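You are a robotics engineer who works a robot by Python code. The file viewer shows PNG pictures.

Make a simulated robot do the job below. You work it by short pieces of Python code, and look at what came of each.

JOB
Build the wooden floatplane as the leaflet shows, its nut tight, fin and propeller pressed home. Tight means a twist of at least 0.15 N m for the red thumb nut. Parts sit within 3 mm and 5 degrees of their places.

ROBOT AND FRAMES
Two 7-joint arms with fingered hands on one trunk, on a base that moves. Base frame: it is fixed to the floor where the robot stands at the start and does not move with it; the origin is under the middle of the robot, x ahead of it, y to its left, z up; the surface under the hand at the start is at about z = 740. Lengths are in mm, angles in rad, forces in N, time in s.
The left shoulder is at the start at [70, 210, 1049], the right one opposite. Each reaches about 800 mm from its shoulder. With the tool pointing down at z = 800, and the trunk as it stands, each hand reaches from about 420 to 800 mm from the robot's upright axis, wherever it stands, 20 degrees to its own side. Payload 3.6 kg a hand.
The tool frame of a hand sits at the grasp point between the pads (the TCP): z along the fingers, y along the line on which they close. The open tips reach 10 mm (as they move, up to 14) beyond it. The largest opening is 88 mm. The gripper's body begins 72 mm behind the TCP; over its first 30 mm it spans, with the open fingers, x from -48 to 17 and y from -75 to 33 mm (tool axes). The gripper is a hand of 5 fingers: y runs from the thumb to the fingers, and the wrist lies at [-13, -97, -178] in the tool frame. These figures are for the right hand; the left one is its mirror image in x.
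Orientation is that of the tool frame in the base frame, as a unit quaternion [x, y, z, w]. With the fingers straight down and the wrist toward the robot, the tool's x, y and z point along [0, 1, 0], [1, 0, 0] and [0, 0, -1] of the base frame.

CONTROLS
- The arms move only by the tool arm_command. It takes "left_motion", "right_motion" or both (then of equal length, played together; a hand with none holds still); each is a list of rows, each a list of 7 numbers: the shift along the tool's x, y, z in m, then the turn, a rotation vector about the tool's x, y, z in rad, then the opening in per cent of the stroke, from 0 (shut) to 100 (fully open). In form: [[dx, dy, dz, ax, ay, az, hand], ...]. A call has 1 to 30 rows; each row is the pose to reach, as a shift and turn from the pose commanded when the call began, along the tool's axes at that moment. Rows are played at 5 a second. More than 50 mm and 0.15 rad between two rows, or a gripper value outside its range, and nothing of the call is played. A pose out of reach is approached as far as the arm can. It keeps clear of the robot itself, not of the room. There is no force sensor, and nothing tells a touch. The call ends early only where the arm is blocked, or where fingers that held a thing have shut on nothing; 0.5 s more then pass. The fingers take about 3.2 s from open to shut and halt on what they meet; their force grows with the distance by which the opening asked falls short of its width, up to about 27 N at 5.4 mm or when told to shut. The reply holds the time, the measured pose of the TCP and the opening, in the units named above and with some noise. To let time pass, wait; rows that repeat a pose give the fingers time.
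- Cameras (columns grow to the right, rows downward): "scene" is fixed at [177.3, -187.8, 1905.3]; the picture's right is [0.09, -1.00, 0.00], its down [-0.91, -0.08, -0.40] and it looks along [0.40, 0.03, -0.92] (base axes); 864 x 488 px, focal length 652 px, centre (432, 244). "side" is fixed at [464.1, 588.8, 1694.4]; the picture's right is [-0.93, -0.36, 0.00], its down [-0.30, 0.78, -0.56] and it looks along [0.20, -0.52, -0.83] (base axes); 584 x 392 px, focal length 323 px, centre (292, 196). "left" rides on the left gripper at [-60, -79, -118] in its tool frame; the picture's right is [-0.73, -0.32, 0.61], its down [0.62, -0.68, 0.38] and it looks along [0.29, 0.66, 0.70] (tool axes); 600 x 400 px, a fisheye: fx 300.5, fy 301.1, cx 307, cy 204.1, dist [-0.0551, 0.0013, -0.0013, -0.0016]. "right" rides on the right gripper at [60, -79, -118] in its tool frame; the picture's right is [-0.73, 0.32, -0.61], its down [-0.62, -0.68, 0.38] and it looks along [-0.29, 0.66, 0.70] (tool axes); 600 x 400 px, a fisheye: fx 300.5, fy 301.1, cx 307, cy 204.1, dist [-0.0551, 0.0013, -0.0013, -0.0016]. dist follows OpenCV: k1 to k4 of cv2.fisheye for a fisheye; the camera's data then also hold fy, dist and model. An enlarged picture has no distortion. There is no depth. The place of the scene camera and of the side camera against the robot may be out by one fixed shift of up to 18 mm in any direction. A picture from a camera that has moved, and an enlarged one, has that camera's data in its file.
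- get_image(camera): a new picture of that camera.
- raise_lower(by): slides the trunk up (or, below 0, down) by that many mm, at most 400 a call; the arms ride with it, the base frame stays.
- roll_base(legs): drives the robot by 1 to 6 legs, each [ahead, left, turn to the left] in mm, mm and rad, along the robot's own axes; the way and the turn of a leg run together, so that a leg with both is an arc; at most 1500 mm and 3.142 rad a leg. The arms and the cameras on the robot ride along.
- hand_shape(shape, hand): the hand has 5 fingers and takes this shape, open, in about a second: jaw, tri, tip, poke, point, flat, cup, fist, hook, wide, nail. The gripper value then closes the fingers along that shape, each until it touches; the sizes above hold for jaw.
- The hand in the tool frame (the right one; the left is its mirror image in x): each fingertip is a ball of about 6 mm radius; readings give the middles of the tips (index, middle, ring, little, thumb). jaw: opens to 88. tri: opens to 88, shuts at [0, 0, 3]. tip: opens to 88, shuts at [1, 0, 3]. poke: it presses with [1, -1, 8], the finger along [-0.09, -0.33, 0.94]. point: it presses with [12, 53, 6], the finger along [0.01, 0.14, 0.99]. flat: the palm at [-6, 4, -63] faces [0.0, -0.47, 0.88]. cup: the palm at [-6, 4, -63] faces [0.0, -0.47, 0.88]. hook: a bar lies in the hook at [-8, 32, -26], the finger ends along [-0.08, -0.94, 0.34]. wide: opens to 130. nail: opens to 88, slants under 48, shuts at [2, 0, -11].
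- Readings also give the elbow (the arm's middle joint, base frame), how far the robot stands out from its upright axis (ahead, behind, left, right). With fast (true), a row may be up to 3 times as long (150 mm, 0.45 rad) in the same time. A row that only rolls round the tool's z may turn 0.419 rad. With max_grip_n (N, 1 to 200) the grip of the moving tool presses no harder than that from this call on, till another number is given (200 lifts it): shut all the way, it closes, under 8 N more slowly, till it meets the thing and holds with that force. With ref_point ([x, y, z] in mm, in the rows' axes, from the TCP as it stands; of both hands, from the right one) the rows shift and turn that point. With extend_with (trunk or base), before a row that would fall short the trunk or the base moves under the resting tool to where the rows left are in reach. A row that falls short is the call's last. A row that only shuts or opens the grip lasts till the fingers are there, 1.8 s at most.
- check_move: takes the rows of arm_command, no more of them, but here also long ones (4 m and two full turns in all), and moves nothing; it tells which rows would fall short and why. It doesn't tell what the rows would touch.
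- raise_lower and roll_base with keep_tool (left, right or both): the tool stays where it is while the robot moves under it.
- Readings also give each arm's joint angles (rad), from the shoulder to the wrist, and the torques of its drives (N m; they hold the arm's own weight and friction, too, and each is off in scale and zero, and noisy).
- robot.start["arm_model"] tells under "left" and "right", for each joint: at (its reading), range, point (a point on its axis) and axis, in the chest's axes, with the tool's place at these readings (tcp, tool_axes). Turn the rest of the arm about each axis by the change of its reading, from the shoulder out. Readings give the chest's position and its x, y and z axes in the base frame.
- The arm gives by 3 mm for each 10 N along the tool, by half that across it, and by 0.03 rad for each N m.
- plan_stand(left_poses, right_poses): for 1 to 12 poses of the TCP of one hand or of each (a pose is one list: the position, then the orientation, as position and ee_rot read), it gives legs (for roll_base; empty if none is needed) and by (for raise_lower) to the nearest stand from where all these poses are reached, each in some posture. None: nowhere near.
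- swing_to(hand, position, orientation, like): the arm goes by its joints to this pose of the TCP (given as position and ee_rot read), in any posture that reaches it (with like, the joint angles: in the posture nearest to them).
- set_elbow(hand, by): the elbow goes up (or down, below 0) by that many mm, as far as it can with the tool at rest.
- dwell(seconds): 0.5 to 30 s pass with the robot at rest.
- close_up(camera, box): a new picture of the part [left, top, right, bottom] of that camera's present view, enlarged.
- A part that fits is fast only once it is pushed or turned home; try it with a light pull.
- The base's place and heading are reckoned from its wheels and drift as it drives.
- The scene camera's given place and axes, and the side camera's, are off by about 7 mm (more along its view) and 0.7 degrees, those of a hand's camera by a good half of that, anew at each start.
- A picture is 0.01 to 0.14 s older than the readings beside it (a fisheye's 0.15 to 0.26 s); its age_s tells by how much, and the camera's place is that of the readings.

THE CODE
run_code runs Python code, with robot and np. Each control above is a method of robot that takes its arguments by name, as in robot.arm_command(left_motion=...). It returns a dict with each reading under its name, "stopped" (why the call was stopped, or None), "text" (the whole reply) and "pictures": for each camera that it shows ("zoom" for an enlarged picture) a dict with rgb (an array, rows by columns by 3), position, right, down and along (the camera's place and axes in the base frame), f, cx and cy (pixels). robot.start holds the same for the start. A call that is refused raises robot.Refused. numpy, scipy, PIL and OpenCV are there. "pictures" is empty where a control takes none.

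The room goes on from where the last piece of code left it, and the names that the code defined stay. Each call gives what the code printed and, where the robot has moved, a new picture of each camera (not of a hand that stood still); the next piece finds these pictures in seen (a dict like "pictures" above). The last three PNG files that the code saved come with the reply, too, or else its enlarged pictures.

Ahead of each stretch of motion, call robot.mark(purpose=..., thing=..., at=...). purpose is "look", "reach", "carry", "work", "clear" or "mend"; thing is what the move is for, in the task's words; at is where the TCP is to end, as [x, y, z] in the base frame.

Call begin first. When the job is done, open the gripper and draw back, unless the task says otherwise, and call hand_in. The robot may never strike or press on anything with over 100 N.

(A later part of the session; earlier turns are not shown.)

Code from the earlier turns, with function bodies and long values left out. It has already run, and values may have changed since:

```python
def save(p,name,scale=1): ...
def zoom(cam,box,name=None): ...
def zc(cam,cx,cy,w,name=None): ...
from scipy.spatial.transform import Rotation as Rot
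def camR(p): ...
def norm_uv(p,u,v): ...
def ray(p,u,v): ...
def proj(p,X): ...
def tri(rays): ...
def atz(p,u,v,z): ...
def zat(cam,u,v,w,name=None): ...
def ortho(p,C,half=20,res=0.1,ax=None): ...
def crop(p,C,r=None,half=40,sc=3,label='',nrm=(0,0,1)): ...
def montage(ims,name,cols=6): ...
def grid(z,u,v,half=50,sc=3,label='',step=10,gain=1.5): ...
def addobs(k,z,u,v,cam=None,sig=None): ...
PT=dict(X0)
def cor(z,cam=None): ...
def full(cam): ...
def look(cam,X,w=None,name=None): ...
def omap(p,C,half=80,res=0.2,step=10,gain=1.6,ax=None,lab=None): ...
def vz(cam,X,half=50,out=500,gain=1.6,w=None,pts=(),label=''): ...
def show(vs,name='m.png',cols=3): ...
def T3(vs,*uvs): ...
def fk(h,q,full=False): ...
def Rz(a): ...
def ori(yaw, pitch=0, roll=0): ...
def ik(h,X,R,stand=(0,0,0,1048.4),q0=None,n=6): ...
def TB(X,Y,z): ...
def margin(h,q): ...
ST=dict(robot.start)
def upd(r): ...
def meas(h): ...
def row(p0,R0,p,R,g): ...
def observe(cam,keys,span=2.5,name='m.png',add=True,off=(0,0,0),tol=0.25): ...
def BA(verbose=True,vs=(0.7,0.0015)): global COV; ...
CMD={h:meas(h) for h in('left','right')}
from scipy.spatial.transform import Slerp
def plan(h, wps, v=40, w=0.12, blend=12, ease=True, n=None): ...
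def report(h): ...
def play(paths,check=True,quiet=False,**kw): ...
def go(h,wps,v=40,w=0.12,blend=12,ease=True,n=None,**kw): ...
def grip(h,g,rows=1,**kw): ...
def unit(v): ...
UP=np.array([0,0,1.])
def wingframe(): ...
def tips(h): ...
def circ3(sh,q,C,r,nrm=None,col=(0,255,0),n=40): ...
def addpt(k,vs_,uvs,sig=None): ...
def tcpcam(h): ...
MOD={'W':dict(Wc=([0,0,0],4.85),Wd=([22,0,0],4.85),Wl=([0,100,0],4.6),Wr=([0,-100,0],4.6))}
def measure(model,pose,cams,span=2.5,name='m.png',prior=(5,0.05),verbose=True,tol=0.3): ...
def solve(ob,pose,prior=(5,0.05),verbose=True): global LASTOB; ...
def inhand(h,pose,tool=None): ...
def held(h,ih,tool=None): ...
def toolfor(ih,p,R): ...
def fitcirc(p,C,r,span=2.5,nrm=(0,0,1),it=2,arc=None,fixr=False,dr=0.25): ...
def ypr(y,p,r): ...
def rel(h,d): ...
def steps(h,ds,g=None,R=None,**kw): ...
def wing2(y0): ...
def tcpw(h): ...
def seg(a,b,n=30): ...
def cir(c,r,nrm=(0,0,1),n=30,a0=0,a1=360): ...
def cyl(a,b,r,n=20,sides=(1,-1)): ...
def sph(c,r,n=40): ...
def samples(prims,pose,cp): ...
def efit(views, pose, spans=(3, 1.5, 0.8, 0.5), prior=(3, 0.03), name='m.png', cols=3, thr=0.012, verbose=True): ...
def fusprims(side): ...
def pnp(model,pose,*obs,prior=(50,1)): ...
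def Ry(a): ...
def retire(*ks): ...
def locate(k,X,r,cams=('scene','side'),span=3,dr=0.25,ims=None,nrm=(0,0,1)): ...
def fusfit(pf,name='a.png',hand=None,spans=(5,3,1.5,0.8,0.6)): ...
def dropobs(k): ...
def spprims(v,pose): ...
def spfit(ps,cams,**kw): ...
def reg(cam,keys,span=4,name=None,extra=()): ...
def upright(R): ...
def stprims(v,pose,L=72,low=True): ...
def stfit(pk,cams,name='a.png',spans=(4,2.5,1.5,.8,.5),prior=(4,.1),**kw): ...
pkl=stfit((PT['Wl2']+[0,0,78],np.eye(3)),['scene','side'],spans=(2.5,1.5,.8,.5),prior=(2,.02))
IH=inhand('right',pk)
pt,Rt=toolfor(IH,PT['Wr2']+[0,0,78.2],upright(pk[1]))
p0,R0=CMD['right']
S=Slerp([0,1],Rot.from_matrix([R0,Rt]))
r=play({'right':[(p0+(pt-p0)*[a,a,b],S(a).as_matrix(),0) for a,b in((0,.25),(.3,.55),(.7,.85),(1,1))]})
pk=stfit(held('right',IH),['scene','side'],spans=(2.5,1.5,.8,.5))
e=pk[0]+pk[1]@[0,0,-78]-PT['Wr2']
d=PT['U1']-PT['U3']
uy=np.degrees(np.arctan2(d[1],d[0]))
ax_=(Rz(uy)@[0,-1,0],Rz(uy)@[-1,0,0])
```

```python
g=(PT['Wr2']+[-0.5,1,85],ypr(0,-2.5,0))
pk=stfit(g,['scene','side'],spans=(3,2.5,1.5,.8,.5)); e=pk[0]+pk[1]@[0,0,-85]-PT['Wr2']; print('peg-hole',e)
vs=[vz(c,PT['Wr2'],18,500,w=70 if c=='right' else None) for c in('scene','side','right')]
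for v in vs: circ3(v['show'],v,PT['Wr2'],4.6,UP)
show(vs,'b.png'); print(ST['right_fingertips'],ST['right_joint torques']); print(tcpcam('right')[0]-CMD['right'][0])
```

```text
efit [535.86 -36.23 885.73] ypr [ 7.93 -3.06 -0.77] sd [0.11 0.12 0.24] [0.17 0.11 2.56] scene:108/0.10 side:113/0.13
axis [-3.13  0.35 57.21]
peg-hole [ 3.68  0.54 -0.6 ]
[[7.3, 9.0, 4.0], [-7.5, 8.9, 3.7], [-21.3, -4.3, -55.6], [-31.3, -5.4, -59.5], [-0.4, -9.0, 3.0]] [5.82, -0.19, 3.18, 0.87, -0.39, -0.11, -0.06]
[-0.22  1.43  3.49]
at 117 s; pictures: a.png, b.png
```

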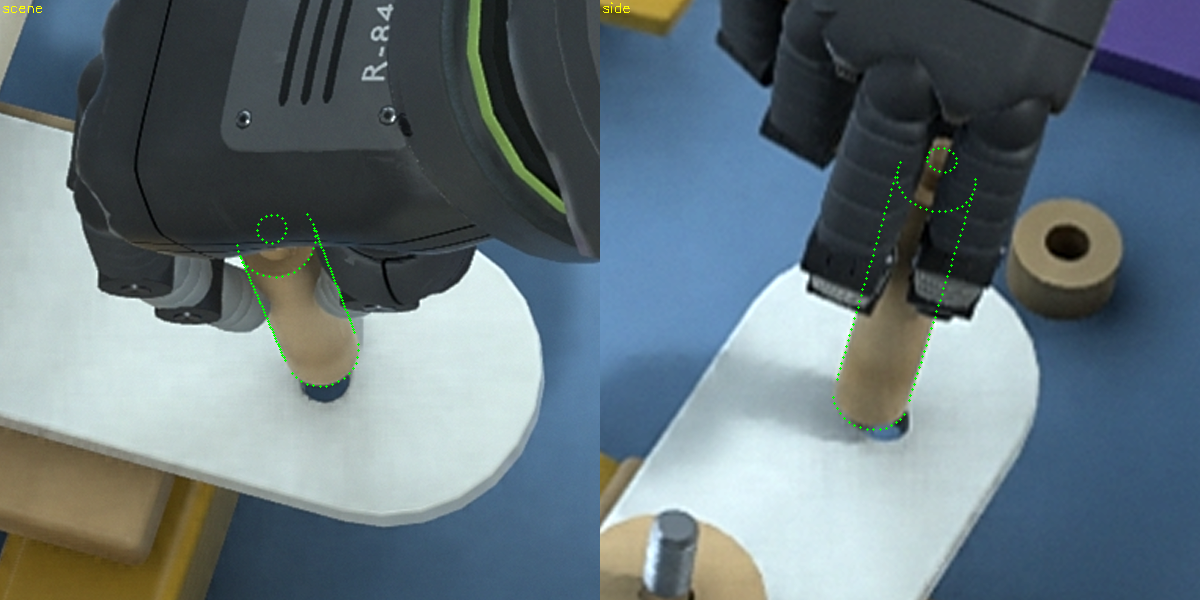

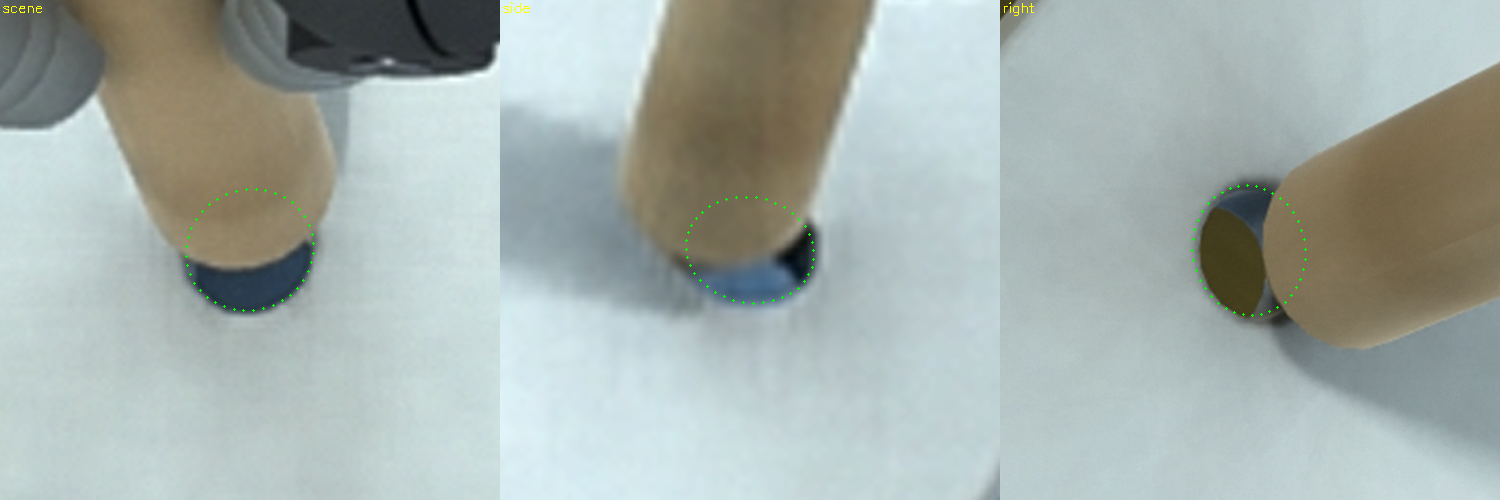

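```python
robot.mark(purpose='mend',thing='strut',at=list(PT['Wr2']+[0,0,58]))
r=steps('right',[[0,0,3],[0,0,6.5],[-1.5,0,7.5]]); print(r['right_fingertips'])
pk=stfit((pk[0]+[-1.5,0,3],pk[1]),['scene','side'],spans=(4,2.5,1.5,.8,.5)); e=pk[0]+pk[1]@[0,0,-85]-PT['Wr2']; print('peg-hole',e)
```

```text
right t 117.7 cmd [535.7  -39.97 867.7 ] meas-cmd [-0.7   2.27  0.3 ] mrad [-7.62  0.77 -1.56] w 5.4 q [1.644, 1.215, -1.974, 2.11, 1.979, -0.759, -1.047] chest z 1135.0
[[7.3, 9.0, 4.0], [-7.5, 8.9, 3.7], [-21.3, -4.3, -55.6], [-31.3, -5.4, -59.5], [-0.1, -10.7, 2.7]]
efit [533.93 -37.7  888.47] ypr [13.42 -2.87 -0.52] sd [0.11 0.15 0.23] [0.22 0.12 3.68] scene:104/0.11 side:110/0.13
axis [-2.91 -0.16 57.23]
peg-hole [ 1.42 -0.18  2.12]
at 118 s; pictures: scene, right, side, a.png
```

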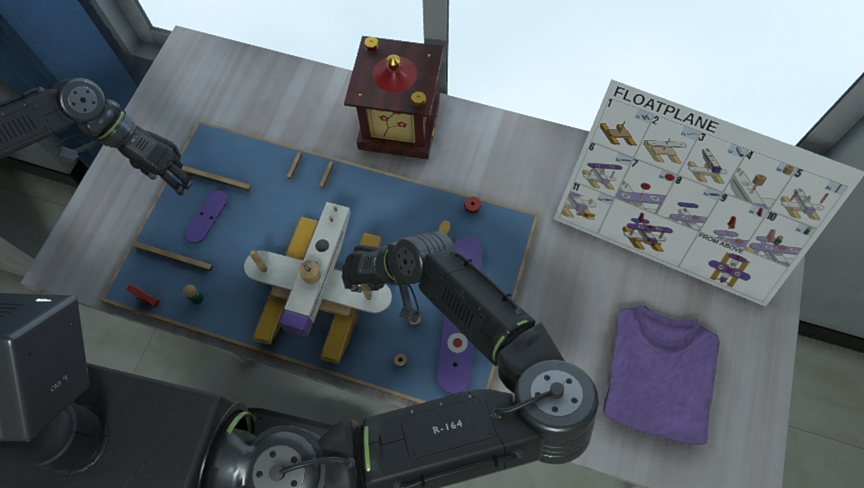

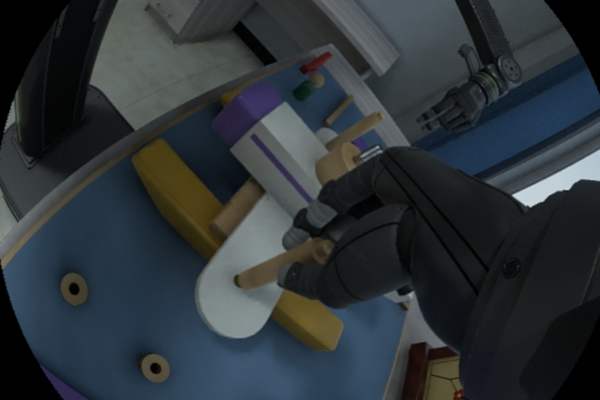

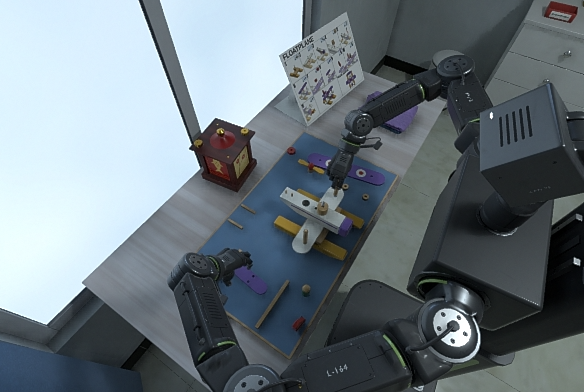

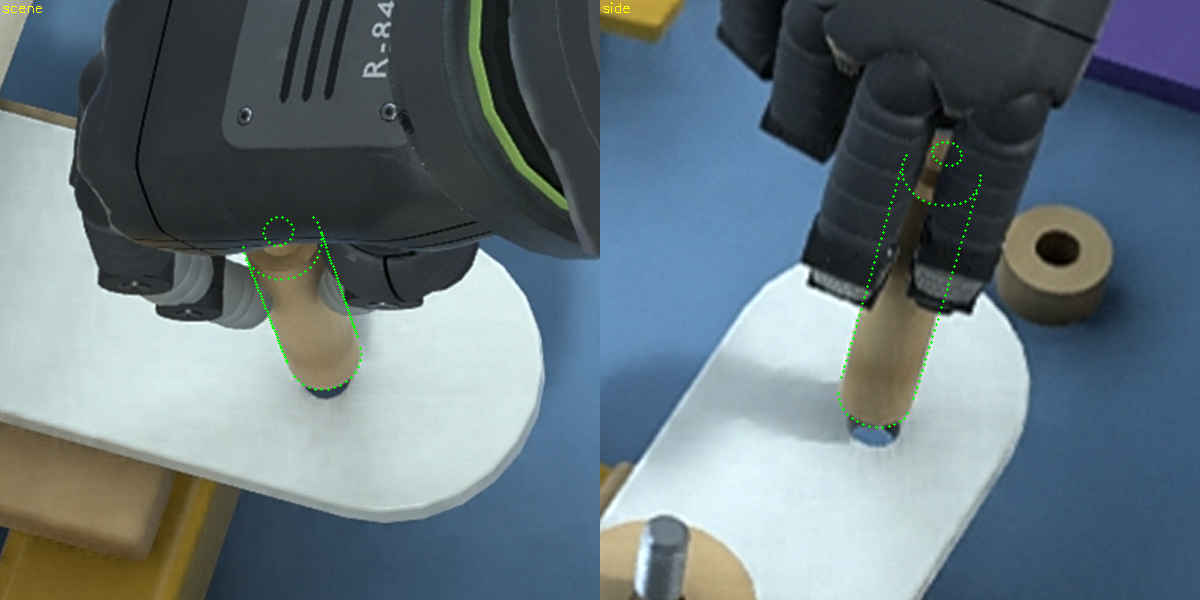

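```python
r=steps('right',[[-1.5,0.1,-0.3],[-1.5,0.1,-1.5],[-1.5,0.1,-3.5],[-1.4,0.1,-6]])
pk=stfit((pk[0]+[-1.4,0,-5],pk[1]),['scene','side'],spans=(4,2.5,1.5,.8,.5)); e=pk[0]+pk[1]@[0,0,-85]-PT['Wr2']; print('peg-hole',e)
```

```text
right t 118.9 cmd [534.3  -39.87 861.7 ] meas-cmd [-1.7   0.87  1.3 ] mrad [-7.62  0.77 -1.56] w 5.4 q [1.628, 1.216, -1.977, 2.11, 1.974, -0.749, -1.056] chest z 1135.1
efit [533.17 -37.98 883.2 ] ypr [ 3.07 -2.12  0.15] sd [0.12 0.12 0.26] [0.17 0.13 2.14] scene:112/0.12 side:106/0.15
axis [-2.11 -0.26 57.26]
peg-hole [-0.54 -0.31 -3.2 ]
at 119 s; pictures: scene, right, side, a.png
```

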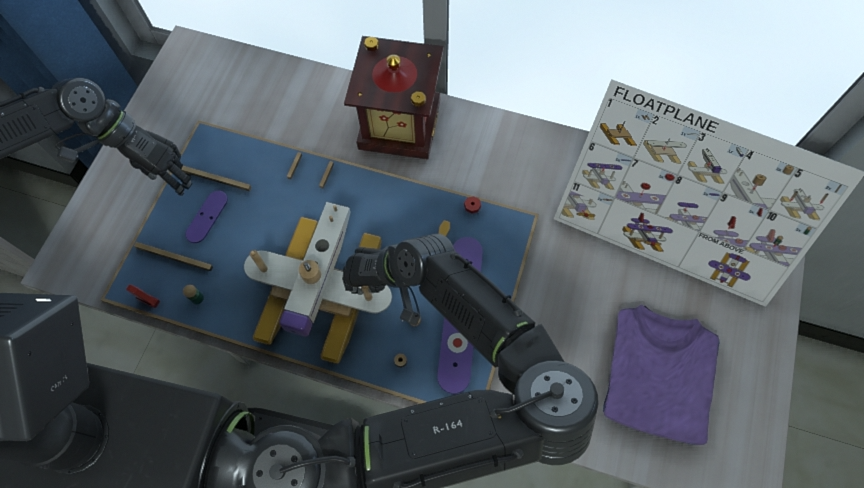

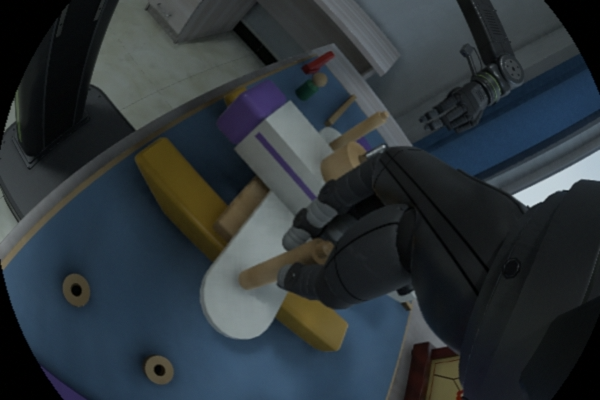

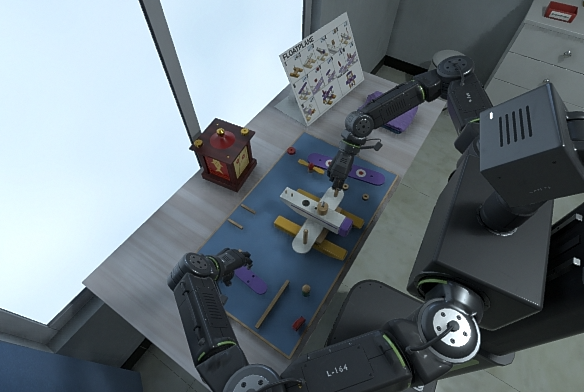

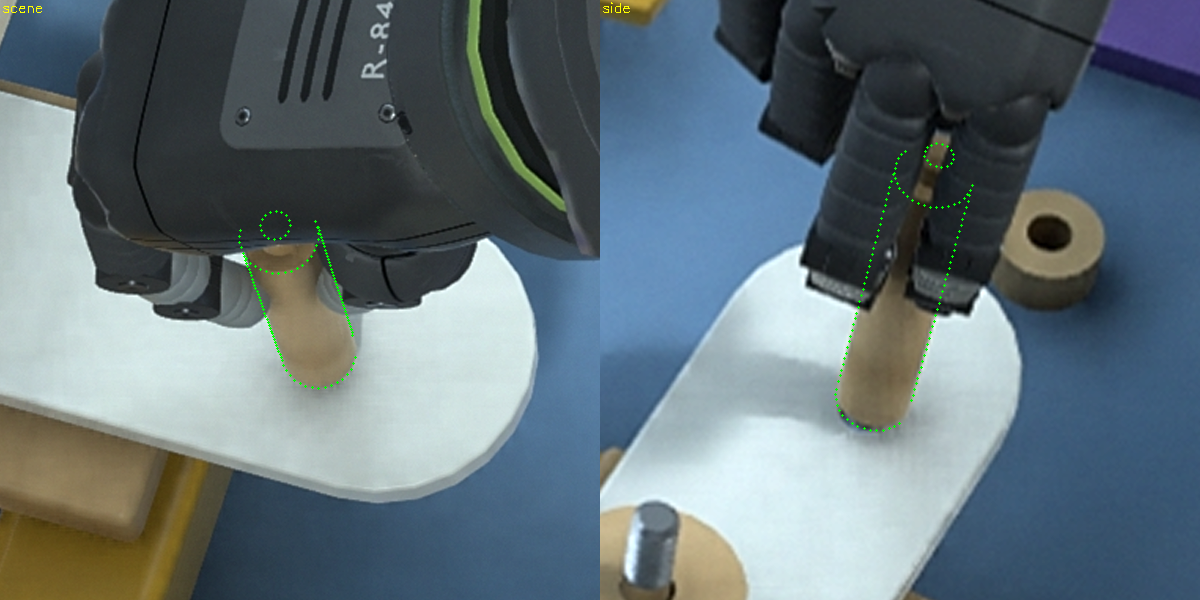

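```python
robot.mark(purpose='carry',thing='strut',at=list(PT['Wr2']+[0,0,58]))
r=steps('right',[[0.8,0.1,-1.5],[2.0,0.3,-2.8],[2.9,0.5,-3.3]])
robot.mark(purpose='clear',thing='strut',at=list(rel('right',[0,0,50])))
r=grip('right',42,max_grip_n=4,quiet=True); print(r['right_fingertips'])
Gu=PT['U2']+[0,0,1]; Ru=ori(uy+90)
robot.mark(purpose='reach',thing='upper wing',at=list(Gu))
r=go('right',[(rel('right',[0,0,50]),),(Gu+[0,60,135],Ru,70),(Gu+[0,0,65],None,86),(Gu+[0,0,20],)],v=36,blend=9); print(r['right_fingertips'])
reg('right',['R1','R2','U2','U3','U1']); xr,Rr=tcpw('right')
pkr=stfit((PT['Wr2']+[0,0,78.8],np.eye(3)),['scene','side'],spans=(2.5,1.5,.8,.5),prior=(2,.02)); print(pkr[0]-PT['Wr2'])
pkl=stfit(pkl,['scene','side'],spans=(2.5,1.5,.8,.5),prior=(2,.02),name=None); print(pkl[0]-PT['Wl2'])
```

```text
right t 119.7 cmd [537.2  -39.37 858.4 ] meas-cmd [0.4  0.57 0.9 ] mrad [-7.62  0.77 -1.56] w 5.4 q [1.618, 1.203, -1.977, 2.096, 1.974, -0.742, -1.061] chest z 1135.1
[[7.0, 24.9, 3.3], [-6.6, 25.0, 2.6], [-21.1, -6.3, -47.4], [-31.4, -8.0, -53.3], [0.6, -26.4, 3.3]]
right t 124.4 cmd [ 539.57 -203.23  777.6 ] meas-cmd [1.13 0.73 1.4 ] mrad [-1.96  2.04  0.61] w 77.7 q [1.417, 1.241, -1.95, 1.55, 2.279, -1.025, -1.74] chest z 1134.8
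[[7.9, 44.1, 4.0], [-7.4, 43.3, 2.5], [-21.1, -6.3, -47.4], [-32.0, -7.0, -52.0], [-1.3, -44.2, 2.6]]
reg right [-0.43  0.11 -0.35 -0.12 -0.95  0.85] R1:0.12 R2:0.01 U2:0.02 U3:0.04 U1:0.08
right registered true-cmd [-0.53  0.99  1.12] [-2.54  2.11 -2.56]
efit [536.56 -36.85 880.29] ypr [ 0.01 -0.07 -0.02] sd [0.08 0.07 0.13] [0.09 0.09 1.15] scene:122/0.05 side:119/0.08
axis [-0.07  0.02 57.3 ]
[-0.27  0.44 78.83]
efit [575.9  159.66 880.41] ypr [-0.01 -0.1  -0.02] sd [0.07 0.08 0.13] [0.09 0.08 1.15] scene:121/0.07 side:124/0.07
axis [-0.1   0.02 57.3 ]
[-0.41  0.63 78.91]
at 124 s; pictures: scene, right, side, a.png
```

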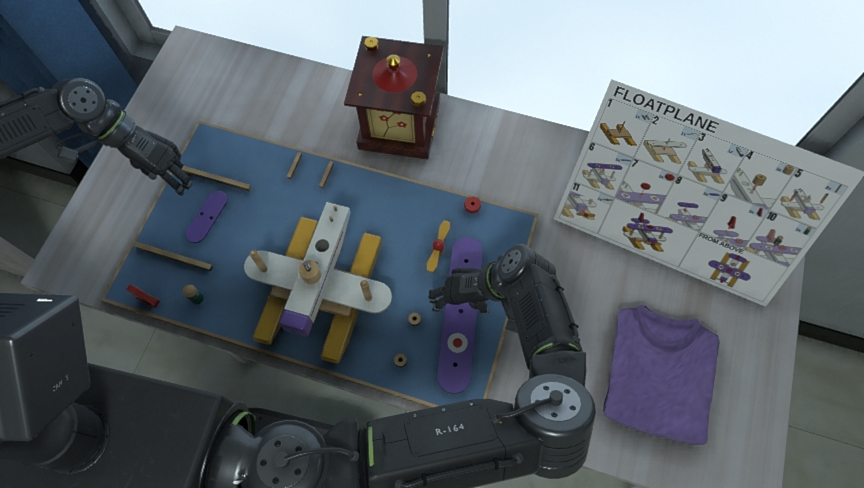

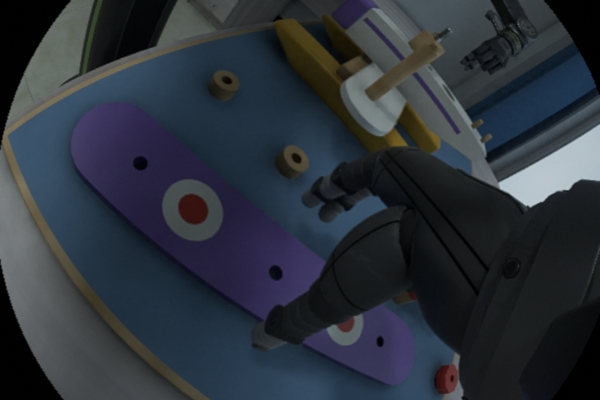

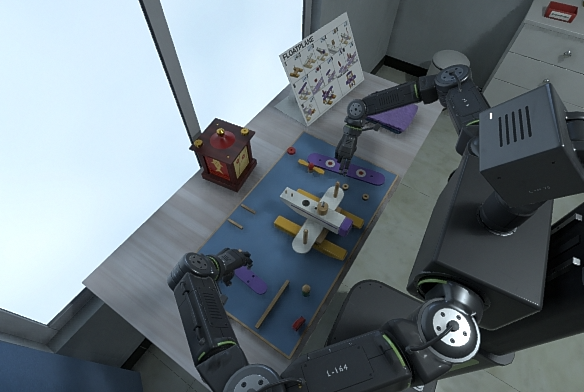

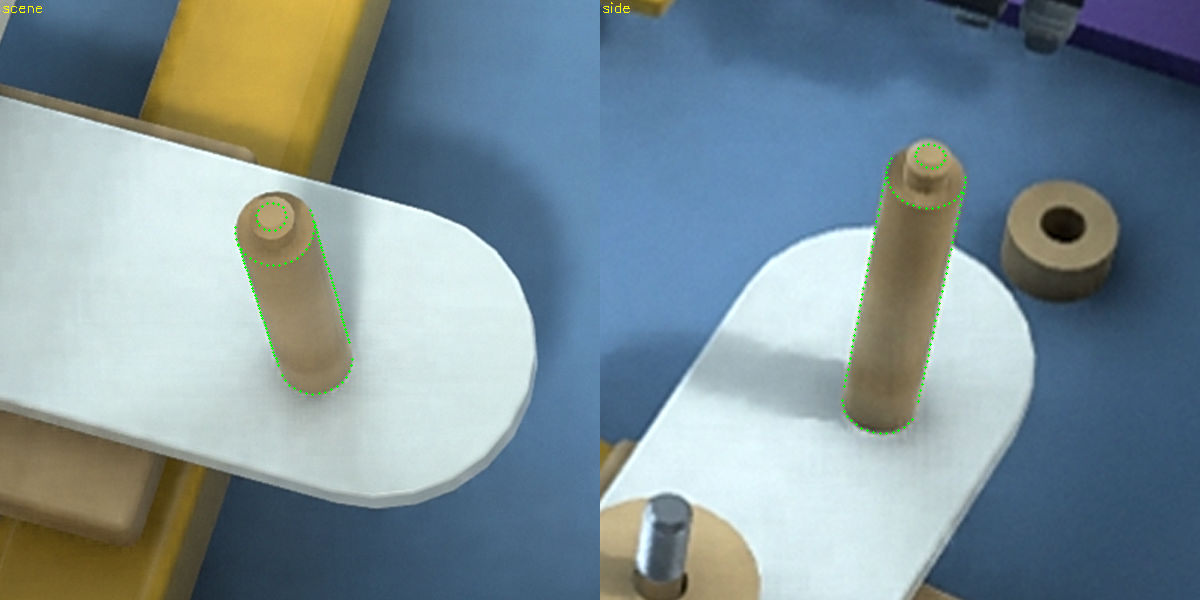

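```python
print(ST['right_joint torques'])
r=go('right',[(PT['U2']+[0.5,-0.6,-0.5],None,80)],v=10); print(r['right_fingertips'],r['right_joint torques'])
reg('right',['R1','R2','U2','U3','U1']); xr,Rr=tcpw('right')
tp=tips('right'); vs=[vz('right',tp[0],22,w=90,gain=2.2),vz('right',tp[4],22,w=110,gain=2.2),vz('side',tp[0],25,gain=2.2)]; show(vs)
```

```text
[8.52, 2.33, 5.04, 0.92, 0.29, -0.06, 0.03]
right t 125.5 cmd [ 540.07 -203.83  756.1 ] meas-cmd [0.33 1.83 2.2 ] mrad [ 2.   -0.04  0.61] w 72.1 q [1.368, 1.201, -1.967, 1.492, 2.32, -0.986, -1.806] chest z 1137.7
[[7.0, 41.1, 4.8], [-7.3, 40.6, 2.6], [-21.1, -6.3, -47.4], [-32.0, -7.0, -52.0], [0.0, -41.8, 2.4]] [7.11, 1.82, 4.2, 0.02, -0.1, 0.16, 0.0]
reg right [ 0.38  0.17  0.58 -0.18 -0.2   1.49] R1:0.11 R2:0.02 U2:0.02 U3:0.05 U1:0.06
right registered true-cmd [-1.11  1.1   1.21] [ 1.39  0.82 -1.84]
at 126 s; pictures: scene, right, side, m.png
```

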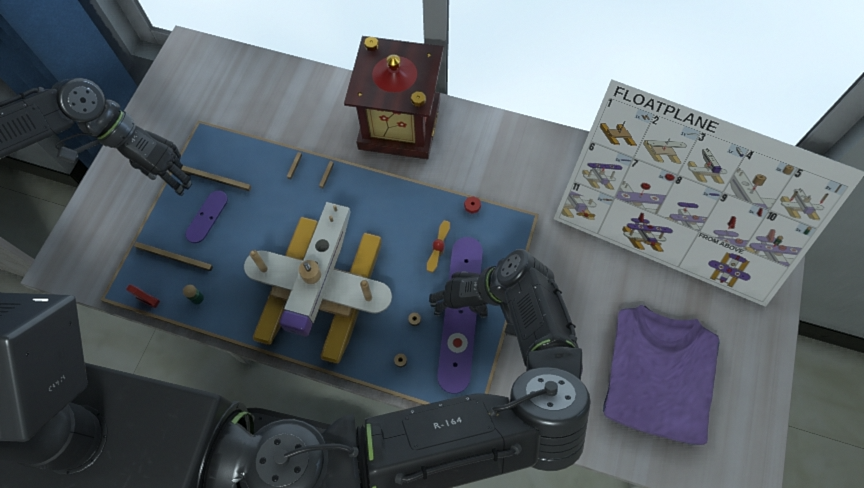

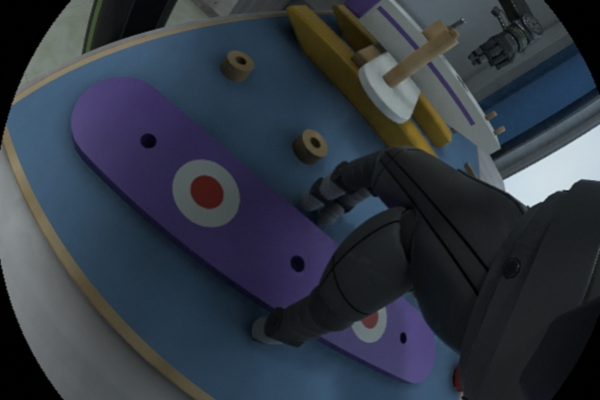

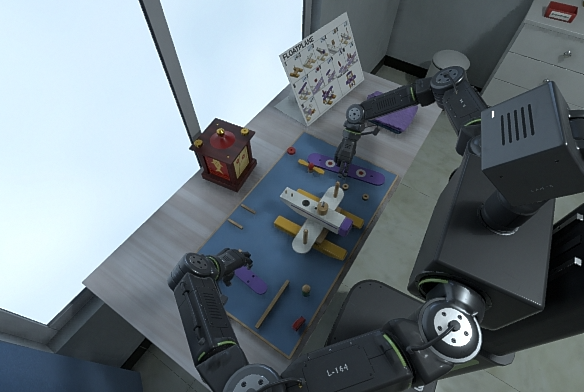

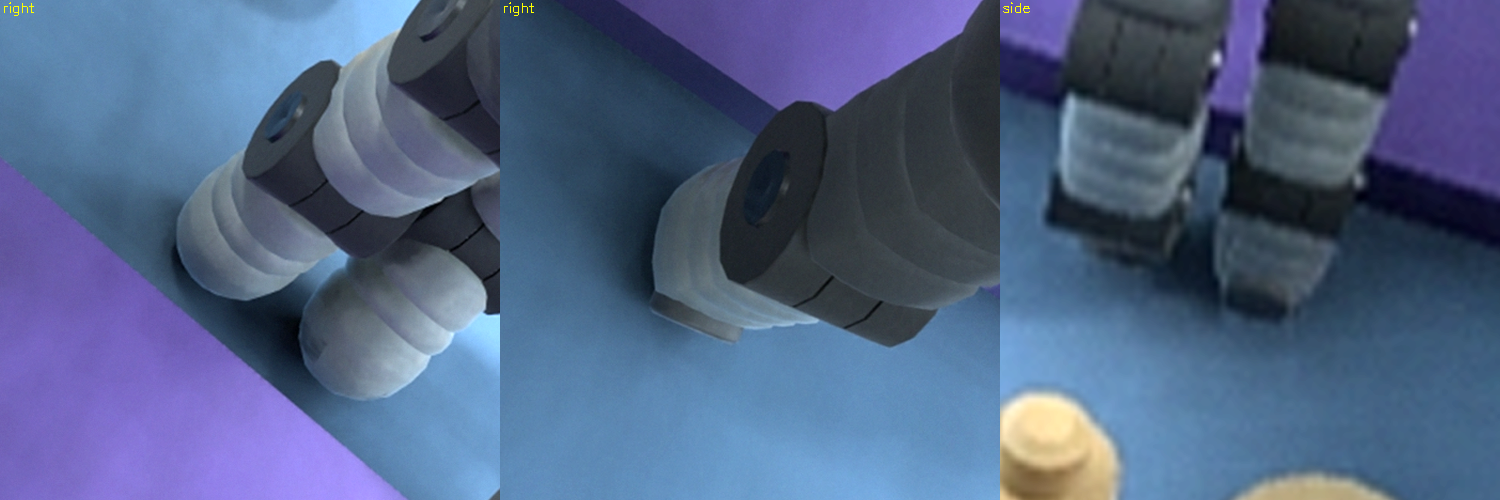

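```python
p0,R0=CMD['right']
r=play({'right':[(p0+[0,0,-1],R0,77),(p0+[0,0,-1],R0,0)]},max_grip_n=12); print(r['right_fingertips'])
MOD['U']=dict(U2=([0,0,0],4.7),U3=([0,100,0],4.5),U1=([0,-100,0],4.5),R2=([0,60,0],18),R1=([0,-60,0],18))
def upprims(): return [cir(m,r_,n=30 if r_<10 else 50) for m,r_ in MOD['U'].values()]+[cir([0,s*60,0],9,n=30) for s in(1,-1)]
def upfit(pu,cams,name='a.png',spans=(4,2.5,1.5,.8,.6),prior=(4,.06)):
    V=[]
    for c in cams:
        for s in(75,-75) if c in('scene','side') else (50,):
            V.append(vz(c,pu[0]+pu[1]@[0,s,0],85,600,w={'scene':170,'side':100,'left':200,'right':280}[c]))
    return efit([(v,upprims()) for v in V],pu,name=name,spans=spans,prior=prior,cols=3)
pu=(PT['U2'],Rz(uy+90)); IH=inhand('right',pu)
robot.mark(purpose='carry',thing='upper wing',at=list(PT['B2']+[0,0,-15]))
r=steps('right',[3,9,17,25,30]); print(r['right_fingertips'])
pu=upfit(held('right',IH),['scene','side']); print(held('right',IH)[0])
```

```text
right t 126.5 cmd [ 540.07 -203.83  755.1 ] meas-cmd [0.63 1.63 2.9 ] mrad [-1.96  2.04 -1.39] w 61.1 q [1.372, 1.199, -1.969, 1.491, 2.314, -0.988, -1.799] chest z 1137.6
[[6.9, 34.2, 3.7], [-7.0, 33.6, 3.3], [-20.1, -5.2, -51.6], [-30.3, -6.2, -54.5], [0.8, -32.8, 2.7]]
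right t 127.9 cmd [ 540.07 -203.83  785.1 ] meas-cmd [-0.37  1.23  0.2 ] mrad [-1.96  2.04 -1.39] w 55.9 q [1.424, 1.248, -1.946, 1.557, 2.272, -1.031, -1.731] chest z 1137.4
[[6.8, 32.6, 3.8], [-7.0, 33.6, 3.3], [-21.2, -4.4, -54.8], [-31.6, -3.1, -58.8], [-0.4, -32.6, 2.5]]
efit [ 538.85 -202.31  783.19] ypr [87.3   1.08 -0.55] sd [0.04 0.06 0.09] [0.28 0.08 0.05] scene:140/0.09 scene:109/0.15 side:137/0.12 side:134/0.14
[ 539.57 -203.23  786.6 ]
at 128 s; pictures: scene, right, side, a.png
```

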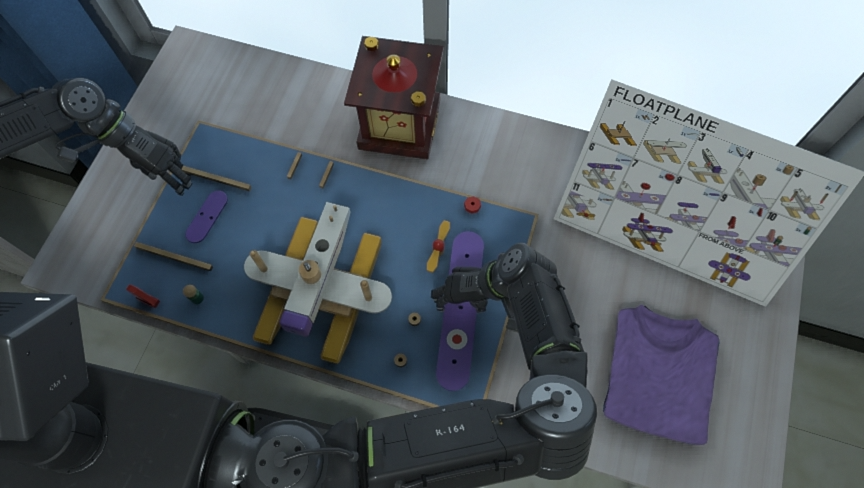

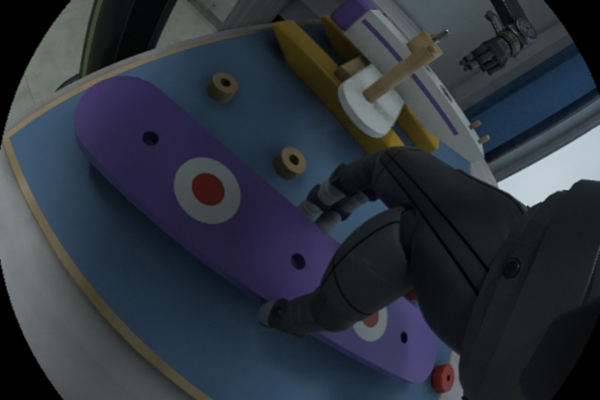

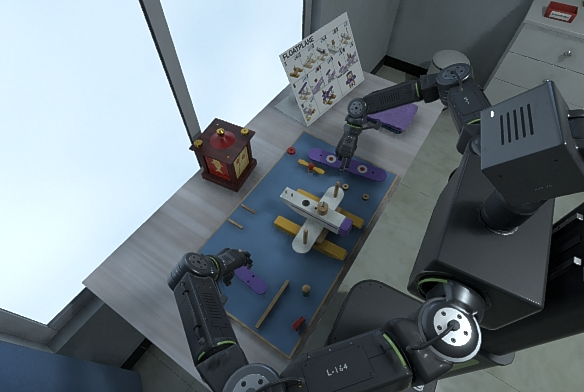

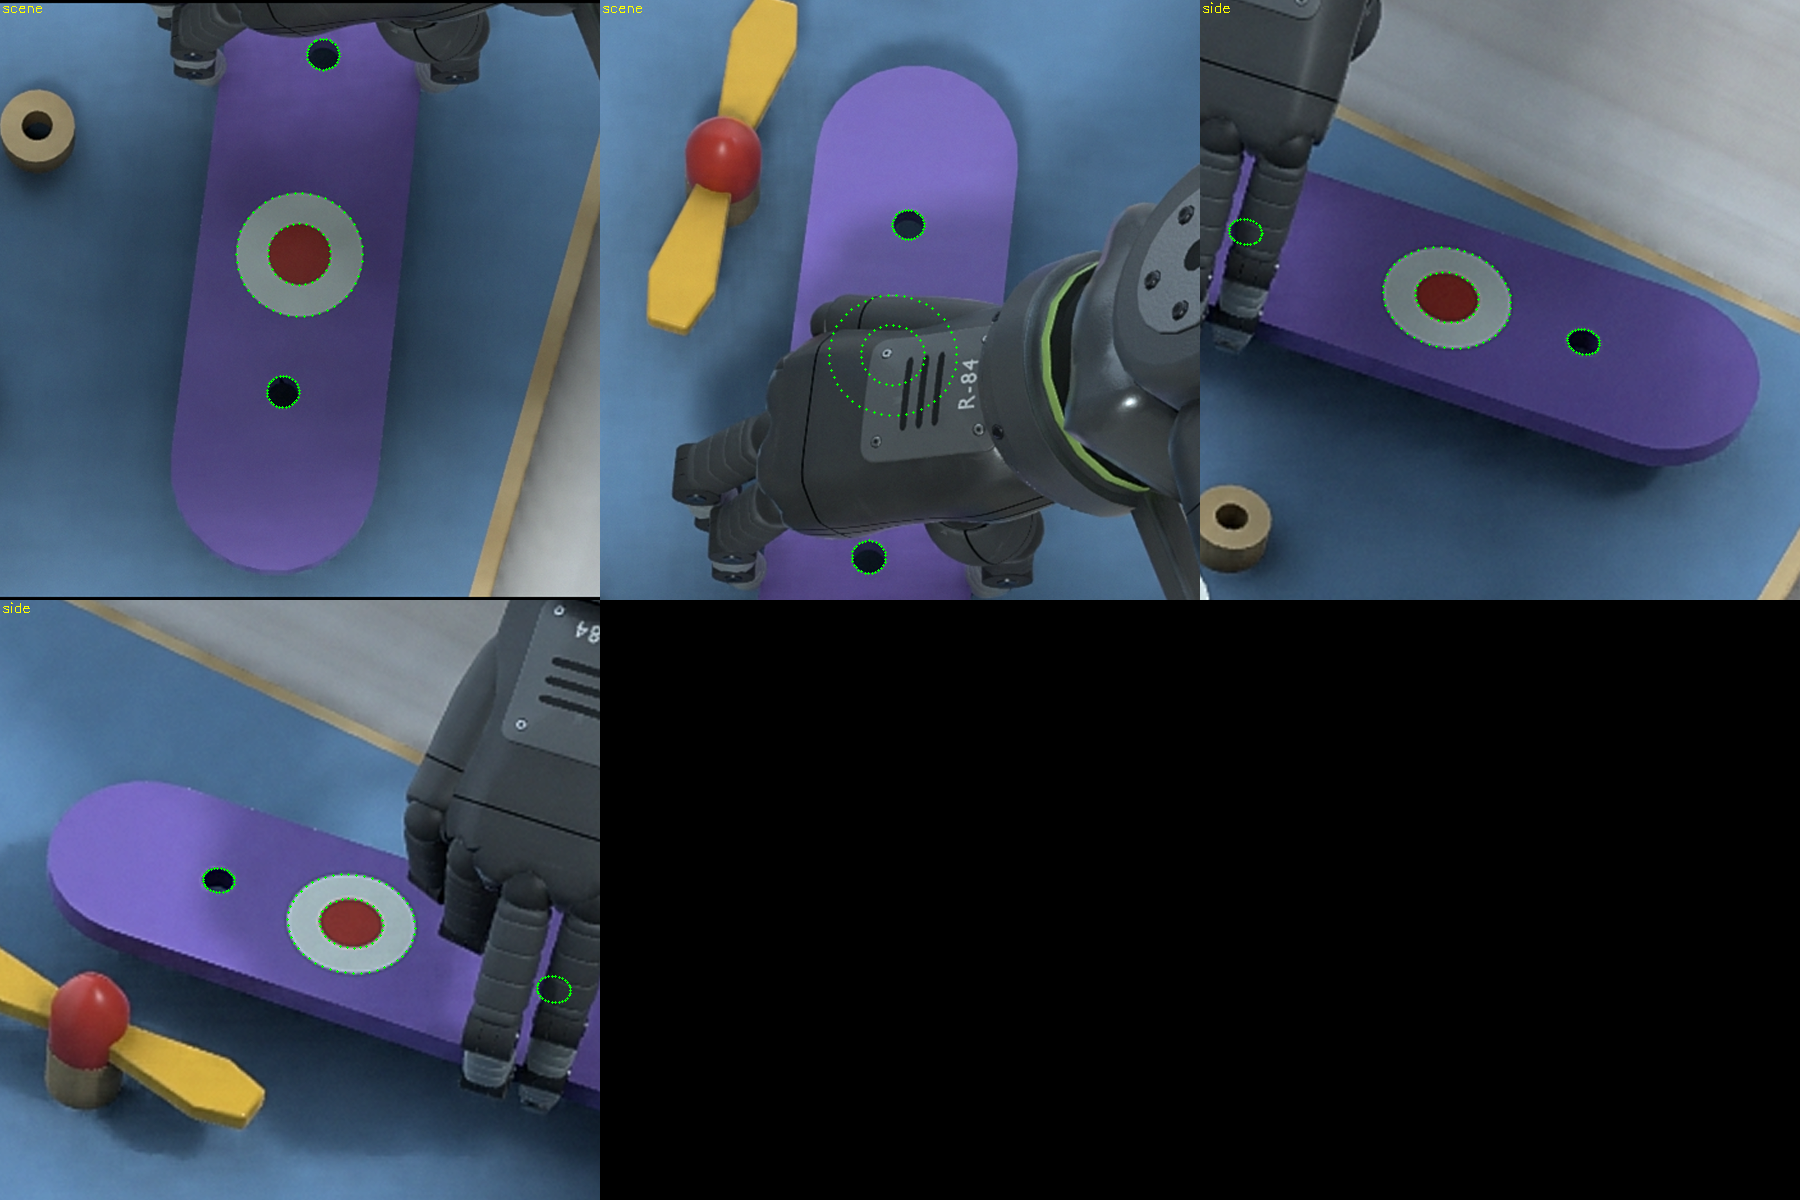

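```python
IH=inhand('right',pu); print(IH[0])
d=pkl[0]-pkr[0]; UY=np.degrees(np.arctan2(-d[0],d[1])); UC=np.array([*((pkl[0]+pkr[0])/4+PT['B2']/2)[:2],0]); print(UY,UC)
pt,Rt=toolfor(IH,UC+[0,-3,897.5+8+12],Rz(UY))
r=go('right',[([550,-200,900],ori(65)),([562,-160,940],ori(45)),(pt+[3,-30,16],Rt),(pt,)],v=30,w=0.11,blend=18)
pu=upfit(held('right',IH),['scene','side']); print(held('right',IH)[0]); IH=inhand('right',pu); print(IH[0])
```

```text
[1.27 1.48 1.9 ]
-11.319792527824767 [556.02  61.48   0.  ]
right t 132.4 cmd [554.3   57.5  919.36] meas-cmd [ 2.3   2.   -0.46] mrad [-5.98  1.97  4.44] w 56.1 q [1.915, 0.585, -2.065, 2.456, 0.88, -1.412, 2.04] chest z 1135.4
efit [555.83  59.2  919.29] ypr [-10.29   0.53   2.3 ] sd [0.06 0.06 0.11] [0.14 0.54 0.05] scene:111/0.18 scene:73/0.24 side:138/0.20 side:104/0.20
[556.02  58.48 917.5 ]
[1.96 1.18 0.11]
at 132 s; pictures: scene, right, side, a.png
```

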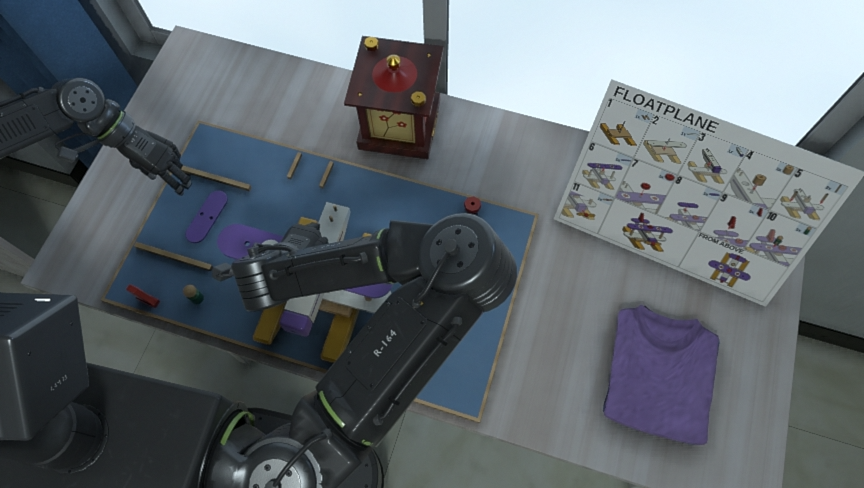

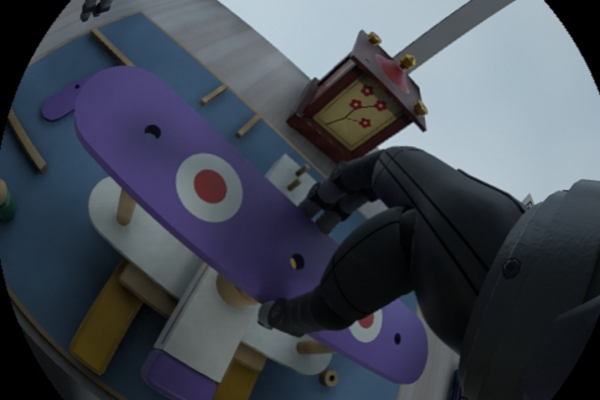

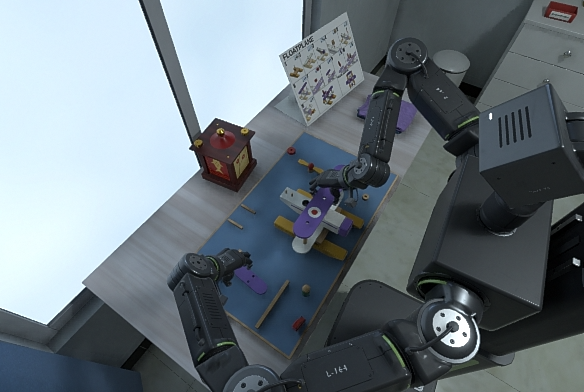

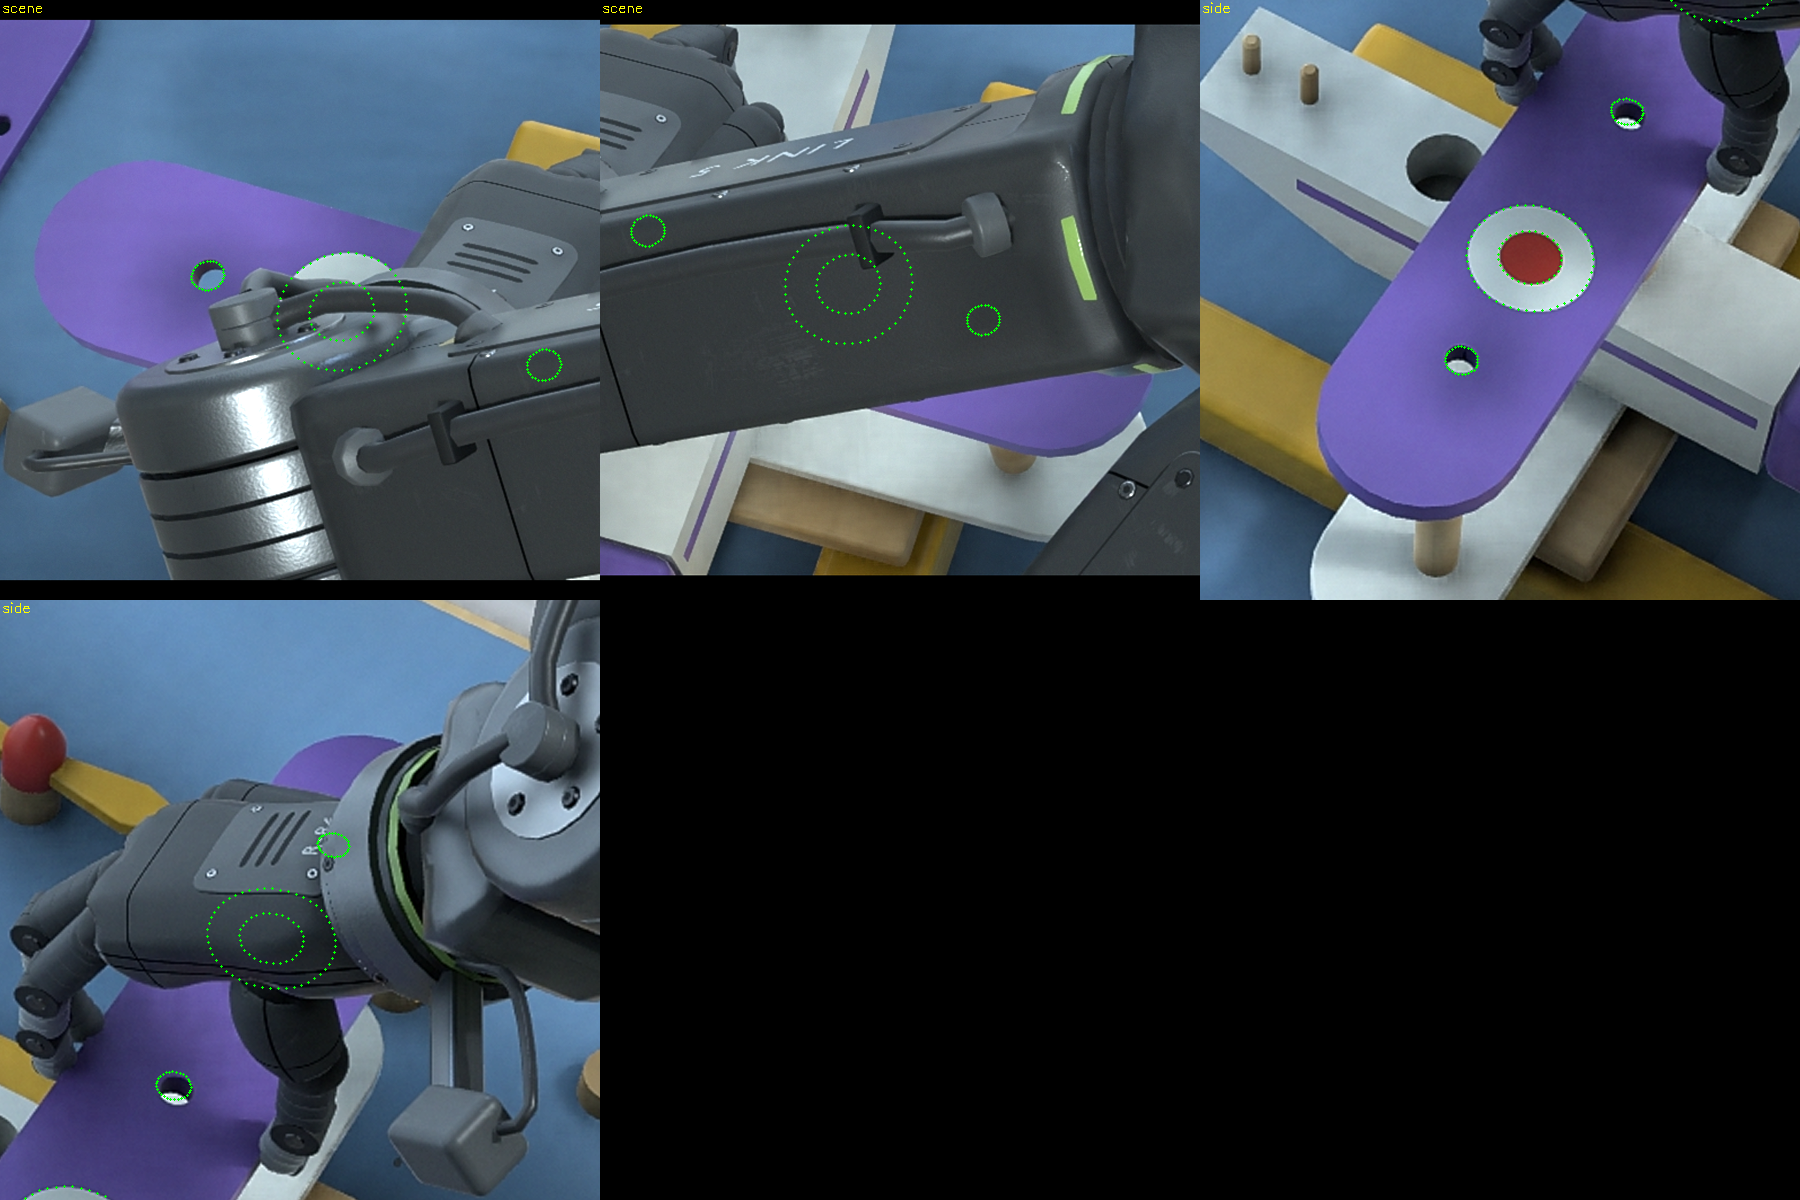

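```python
def upmeas(pu,side=('U2','R2','U3'),right=('U1','U2','U3','R2'),scene=('U3',)):
    a=measure(MOD['U'],pu,{'right':list(right)},span=4,name='a.png',prior=(4,.05))
    b=measure(MOD['U'],a,{'side':list(side),'scene':list(scene)},span=3,name='b.png',prior=(2,.004)); return b
pu=upmeas(pu); IH=inhand('right',pu); print(IH[0])
reg('left',['T1','T2']); measure(MOD['U'],pu,{'side':['U2','R2','U3'],'scene':['U3'],'left':['U3','R2']},name='c.png',prior=(3,.03));
```

```text
pose [553.96  57.44 917.13] ypr [-10.94   0.55   2.85] sd [0.27 0.17 0.36] [0.58 2.81 0.23] ri.U1:0.01 ri.U2:0.04 ri.U3:0.06 ri.R2:0.09
pose [554.89  59.32 918.05] ypr [-11.     0.56   3.01] sd [0.24 0.19 0.4 ] [0.2  0.23 0.16] si.U2:0.30 si.R2:0.23 si.U3:0.07 sc.U3:0.06
[1.89 0.22 1.33]
reg left [-0.52  0.51  0.19 -0.82 -0.76  0.47] T1:0.06 T2:0.05
pose [554.85  59.3  917.67] ypr [-11.     0.56   3.39] sd [0.29 0.2  0.57] [0.52 1.69 0.24] si.U2:0.09 si.R2:0.19 si.U3:0.10 sc.U3:0.01
at 132 s; pictures: a.png, b.png, c.png
```

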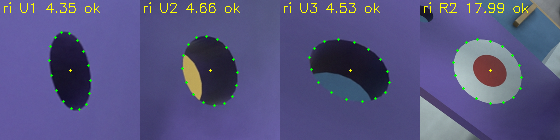

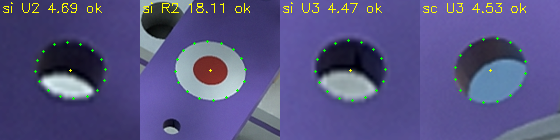

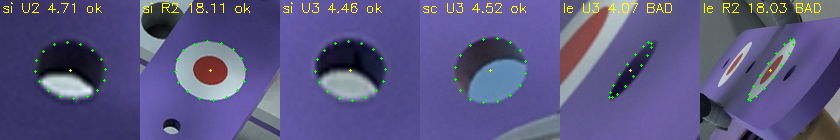

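```python
pt,Rt=toolfor(IH,UC+[0,0,897.5+8+2.5],Rz(UY))
r=go('right',[(pt+[0,0,4],Rt),(pt,Rt)],v=6,w=0.03,blend=2)
pu=upmeas(held('right',IH)); IH=inhand('right',pu); print(IH[0],pu[0]-UC)
import os; os.remove('a.png')
```

```text
right t 133.9 cmd [555.42  59.73 909.41] meas-cmd [ 1.38  2.67 -0.21] mrad [-2.24  1.86  3.31] w 56.0 q [2.026, 0.449, -2.197, 2.431, 0.908, -1.349, 2.154] chest z 1134.2
pose [555.49  60.89 907.3 ] ypr [-11.6   -0.    -0.01] sd [0.27 0.17 0.35] [0.62 2.81 0.2 ] ri.U1:0.01 ri.U2:0.04 ri.U3:0.06 ri.R2:0.09
pose [555.41  62.   908.16] ypr [-11.62  -0.     0.06] sd [0.24 0.19 0.41] [0.2  0.23 0.16] si.U2:0.20 si.R2:0.28 si.U3:0.21 sc.U3:0.14
[ 2.28 -0.48  1.13] [ -0.61   0.53 908.16]
at 134 s; pictures: scene, right, side, b.png
```

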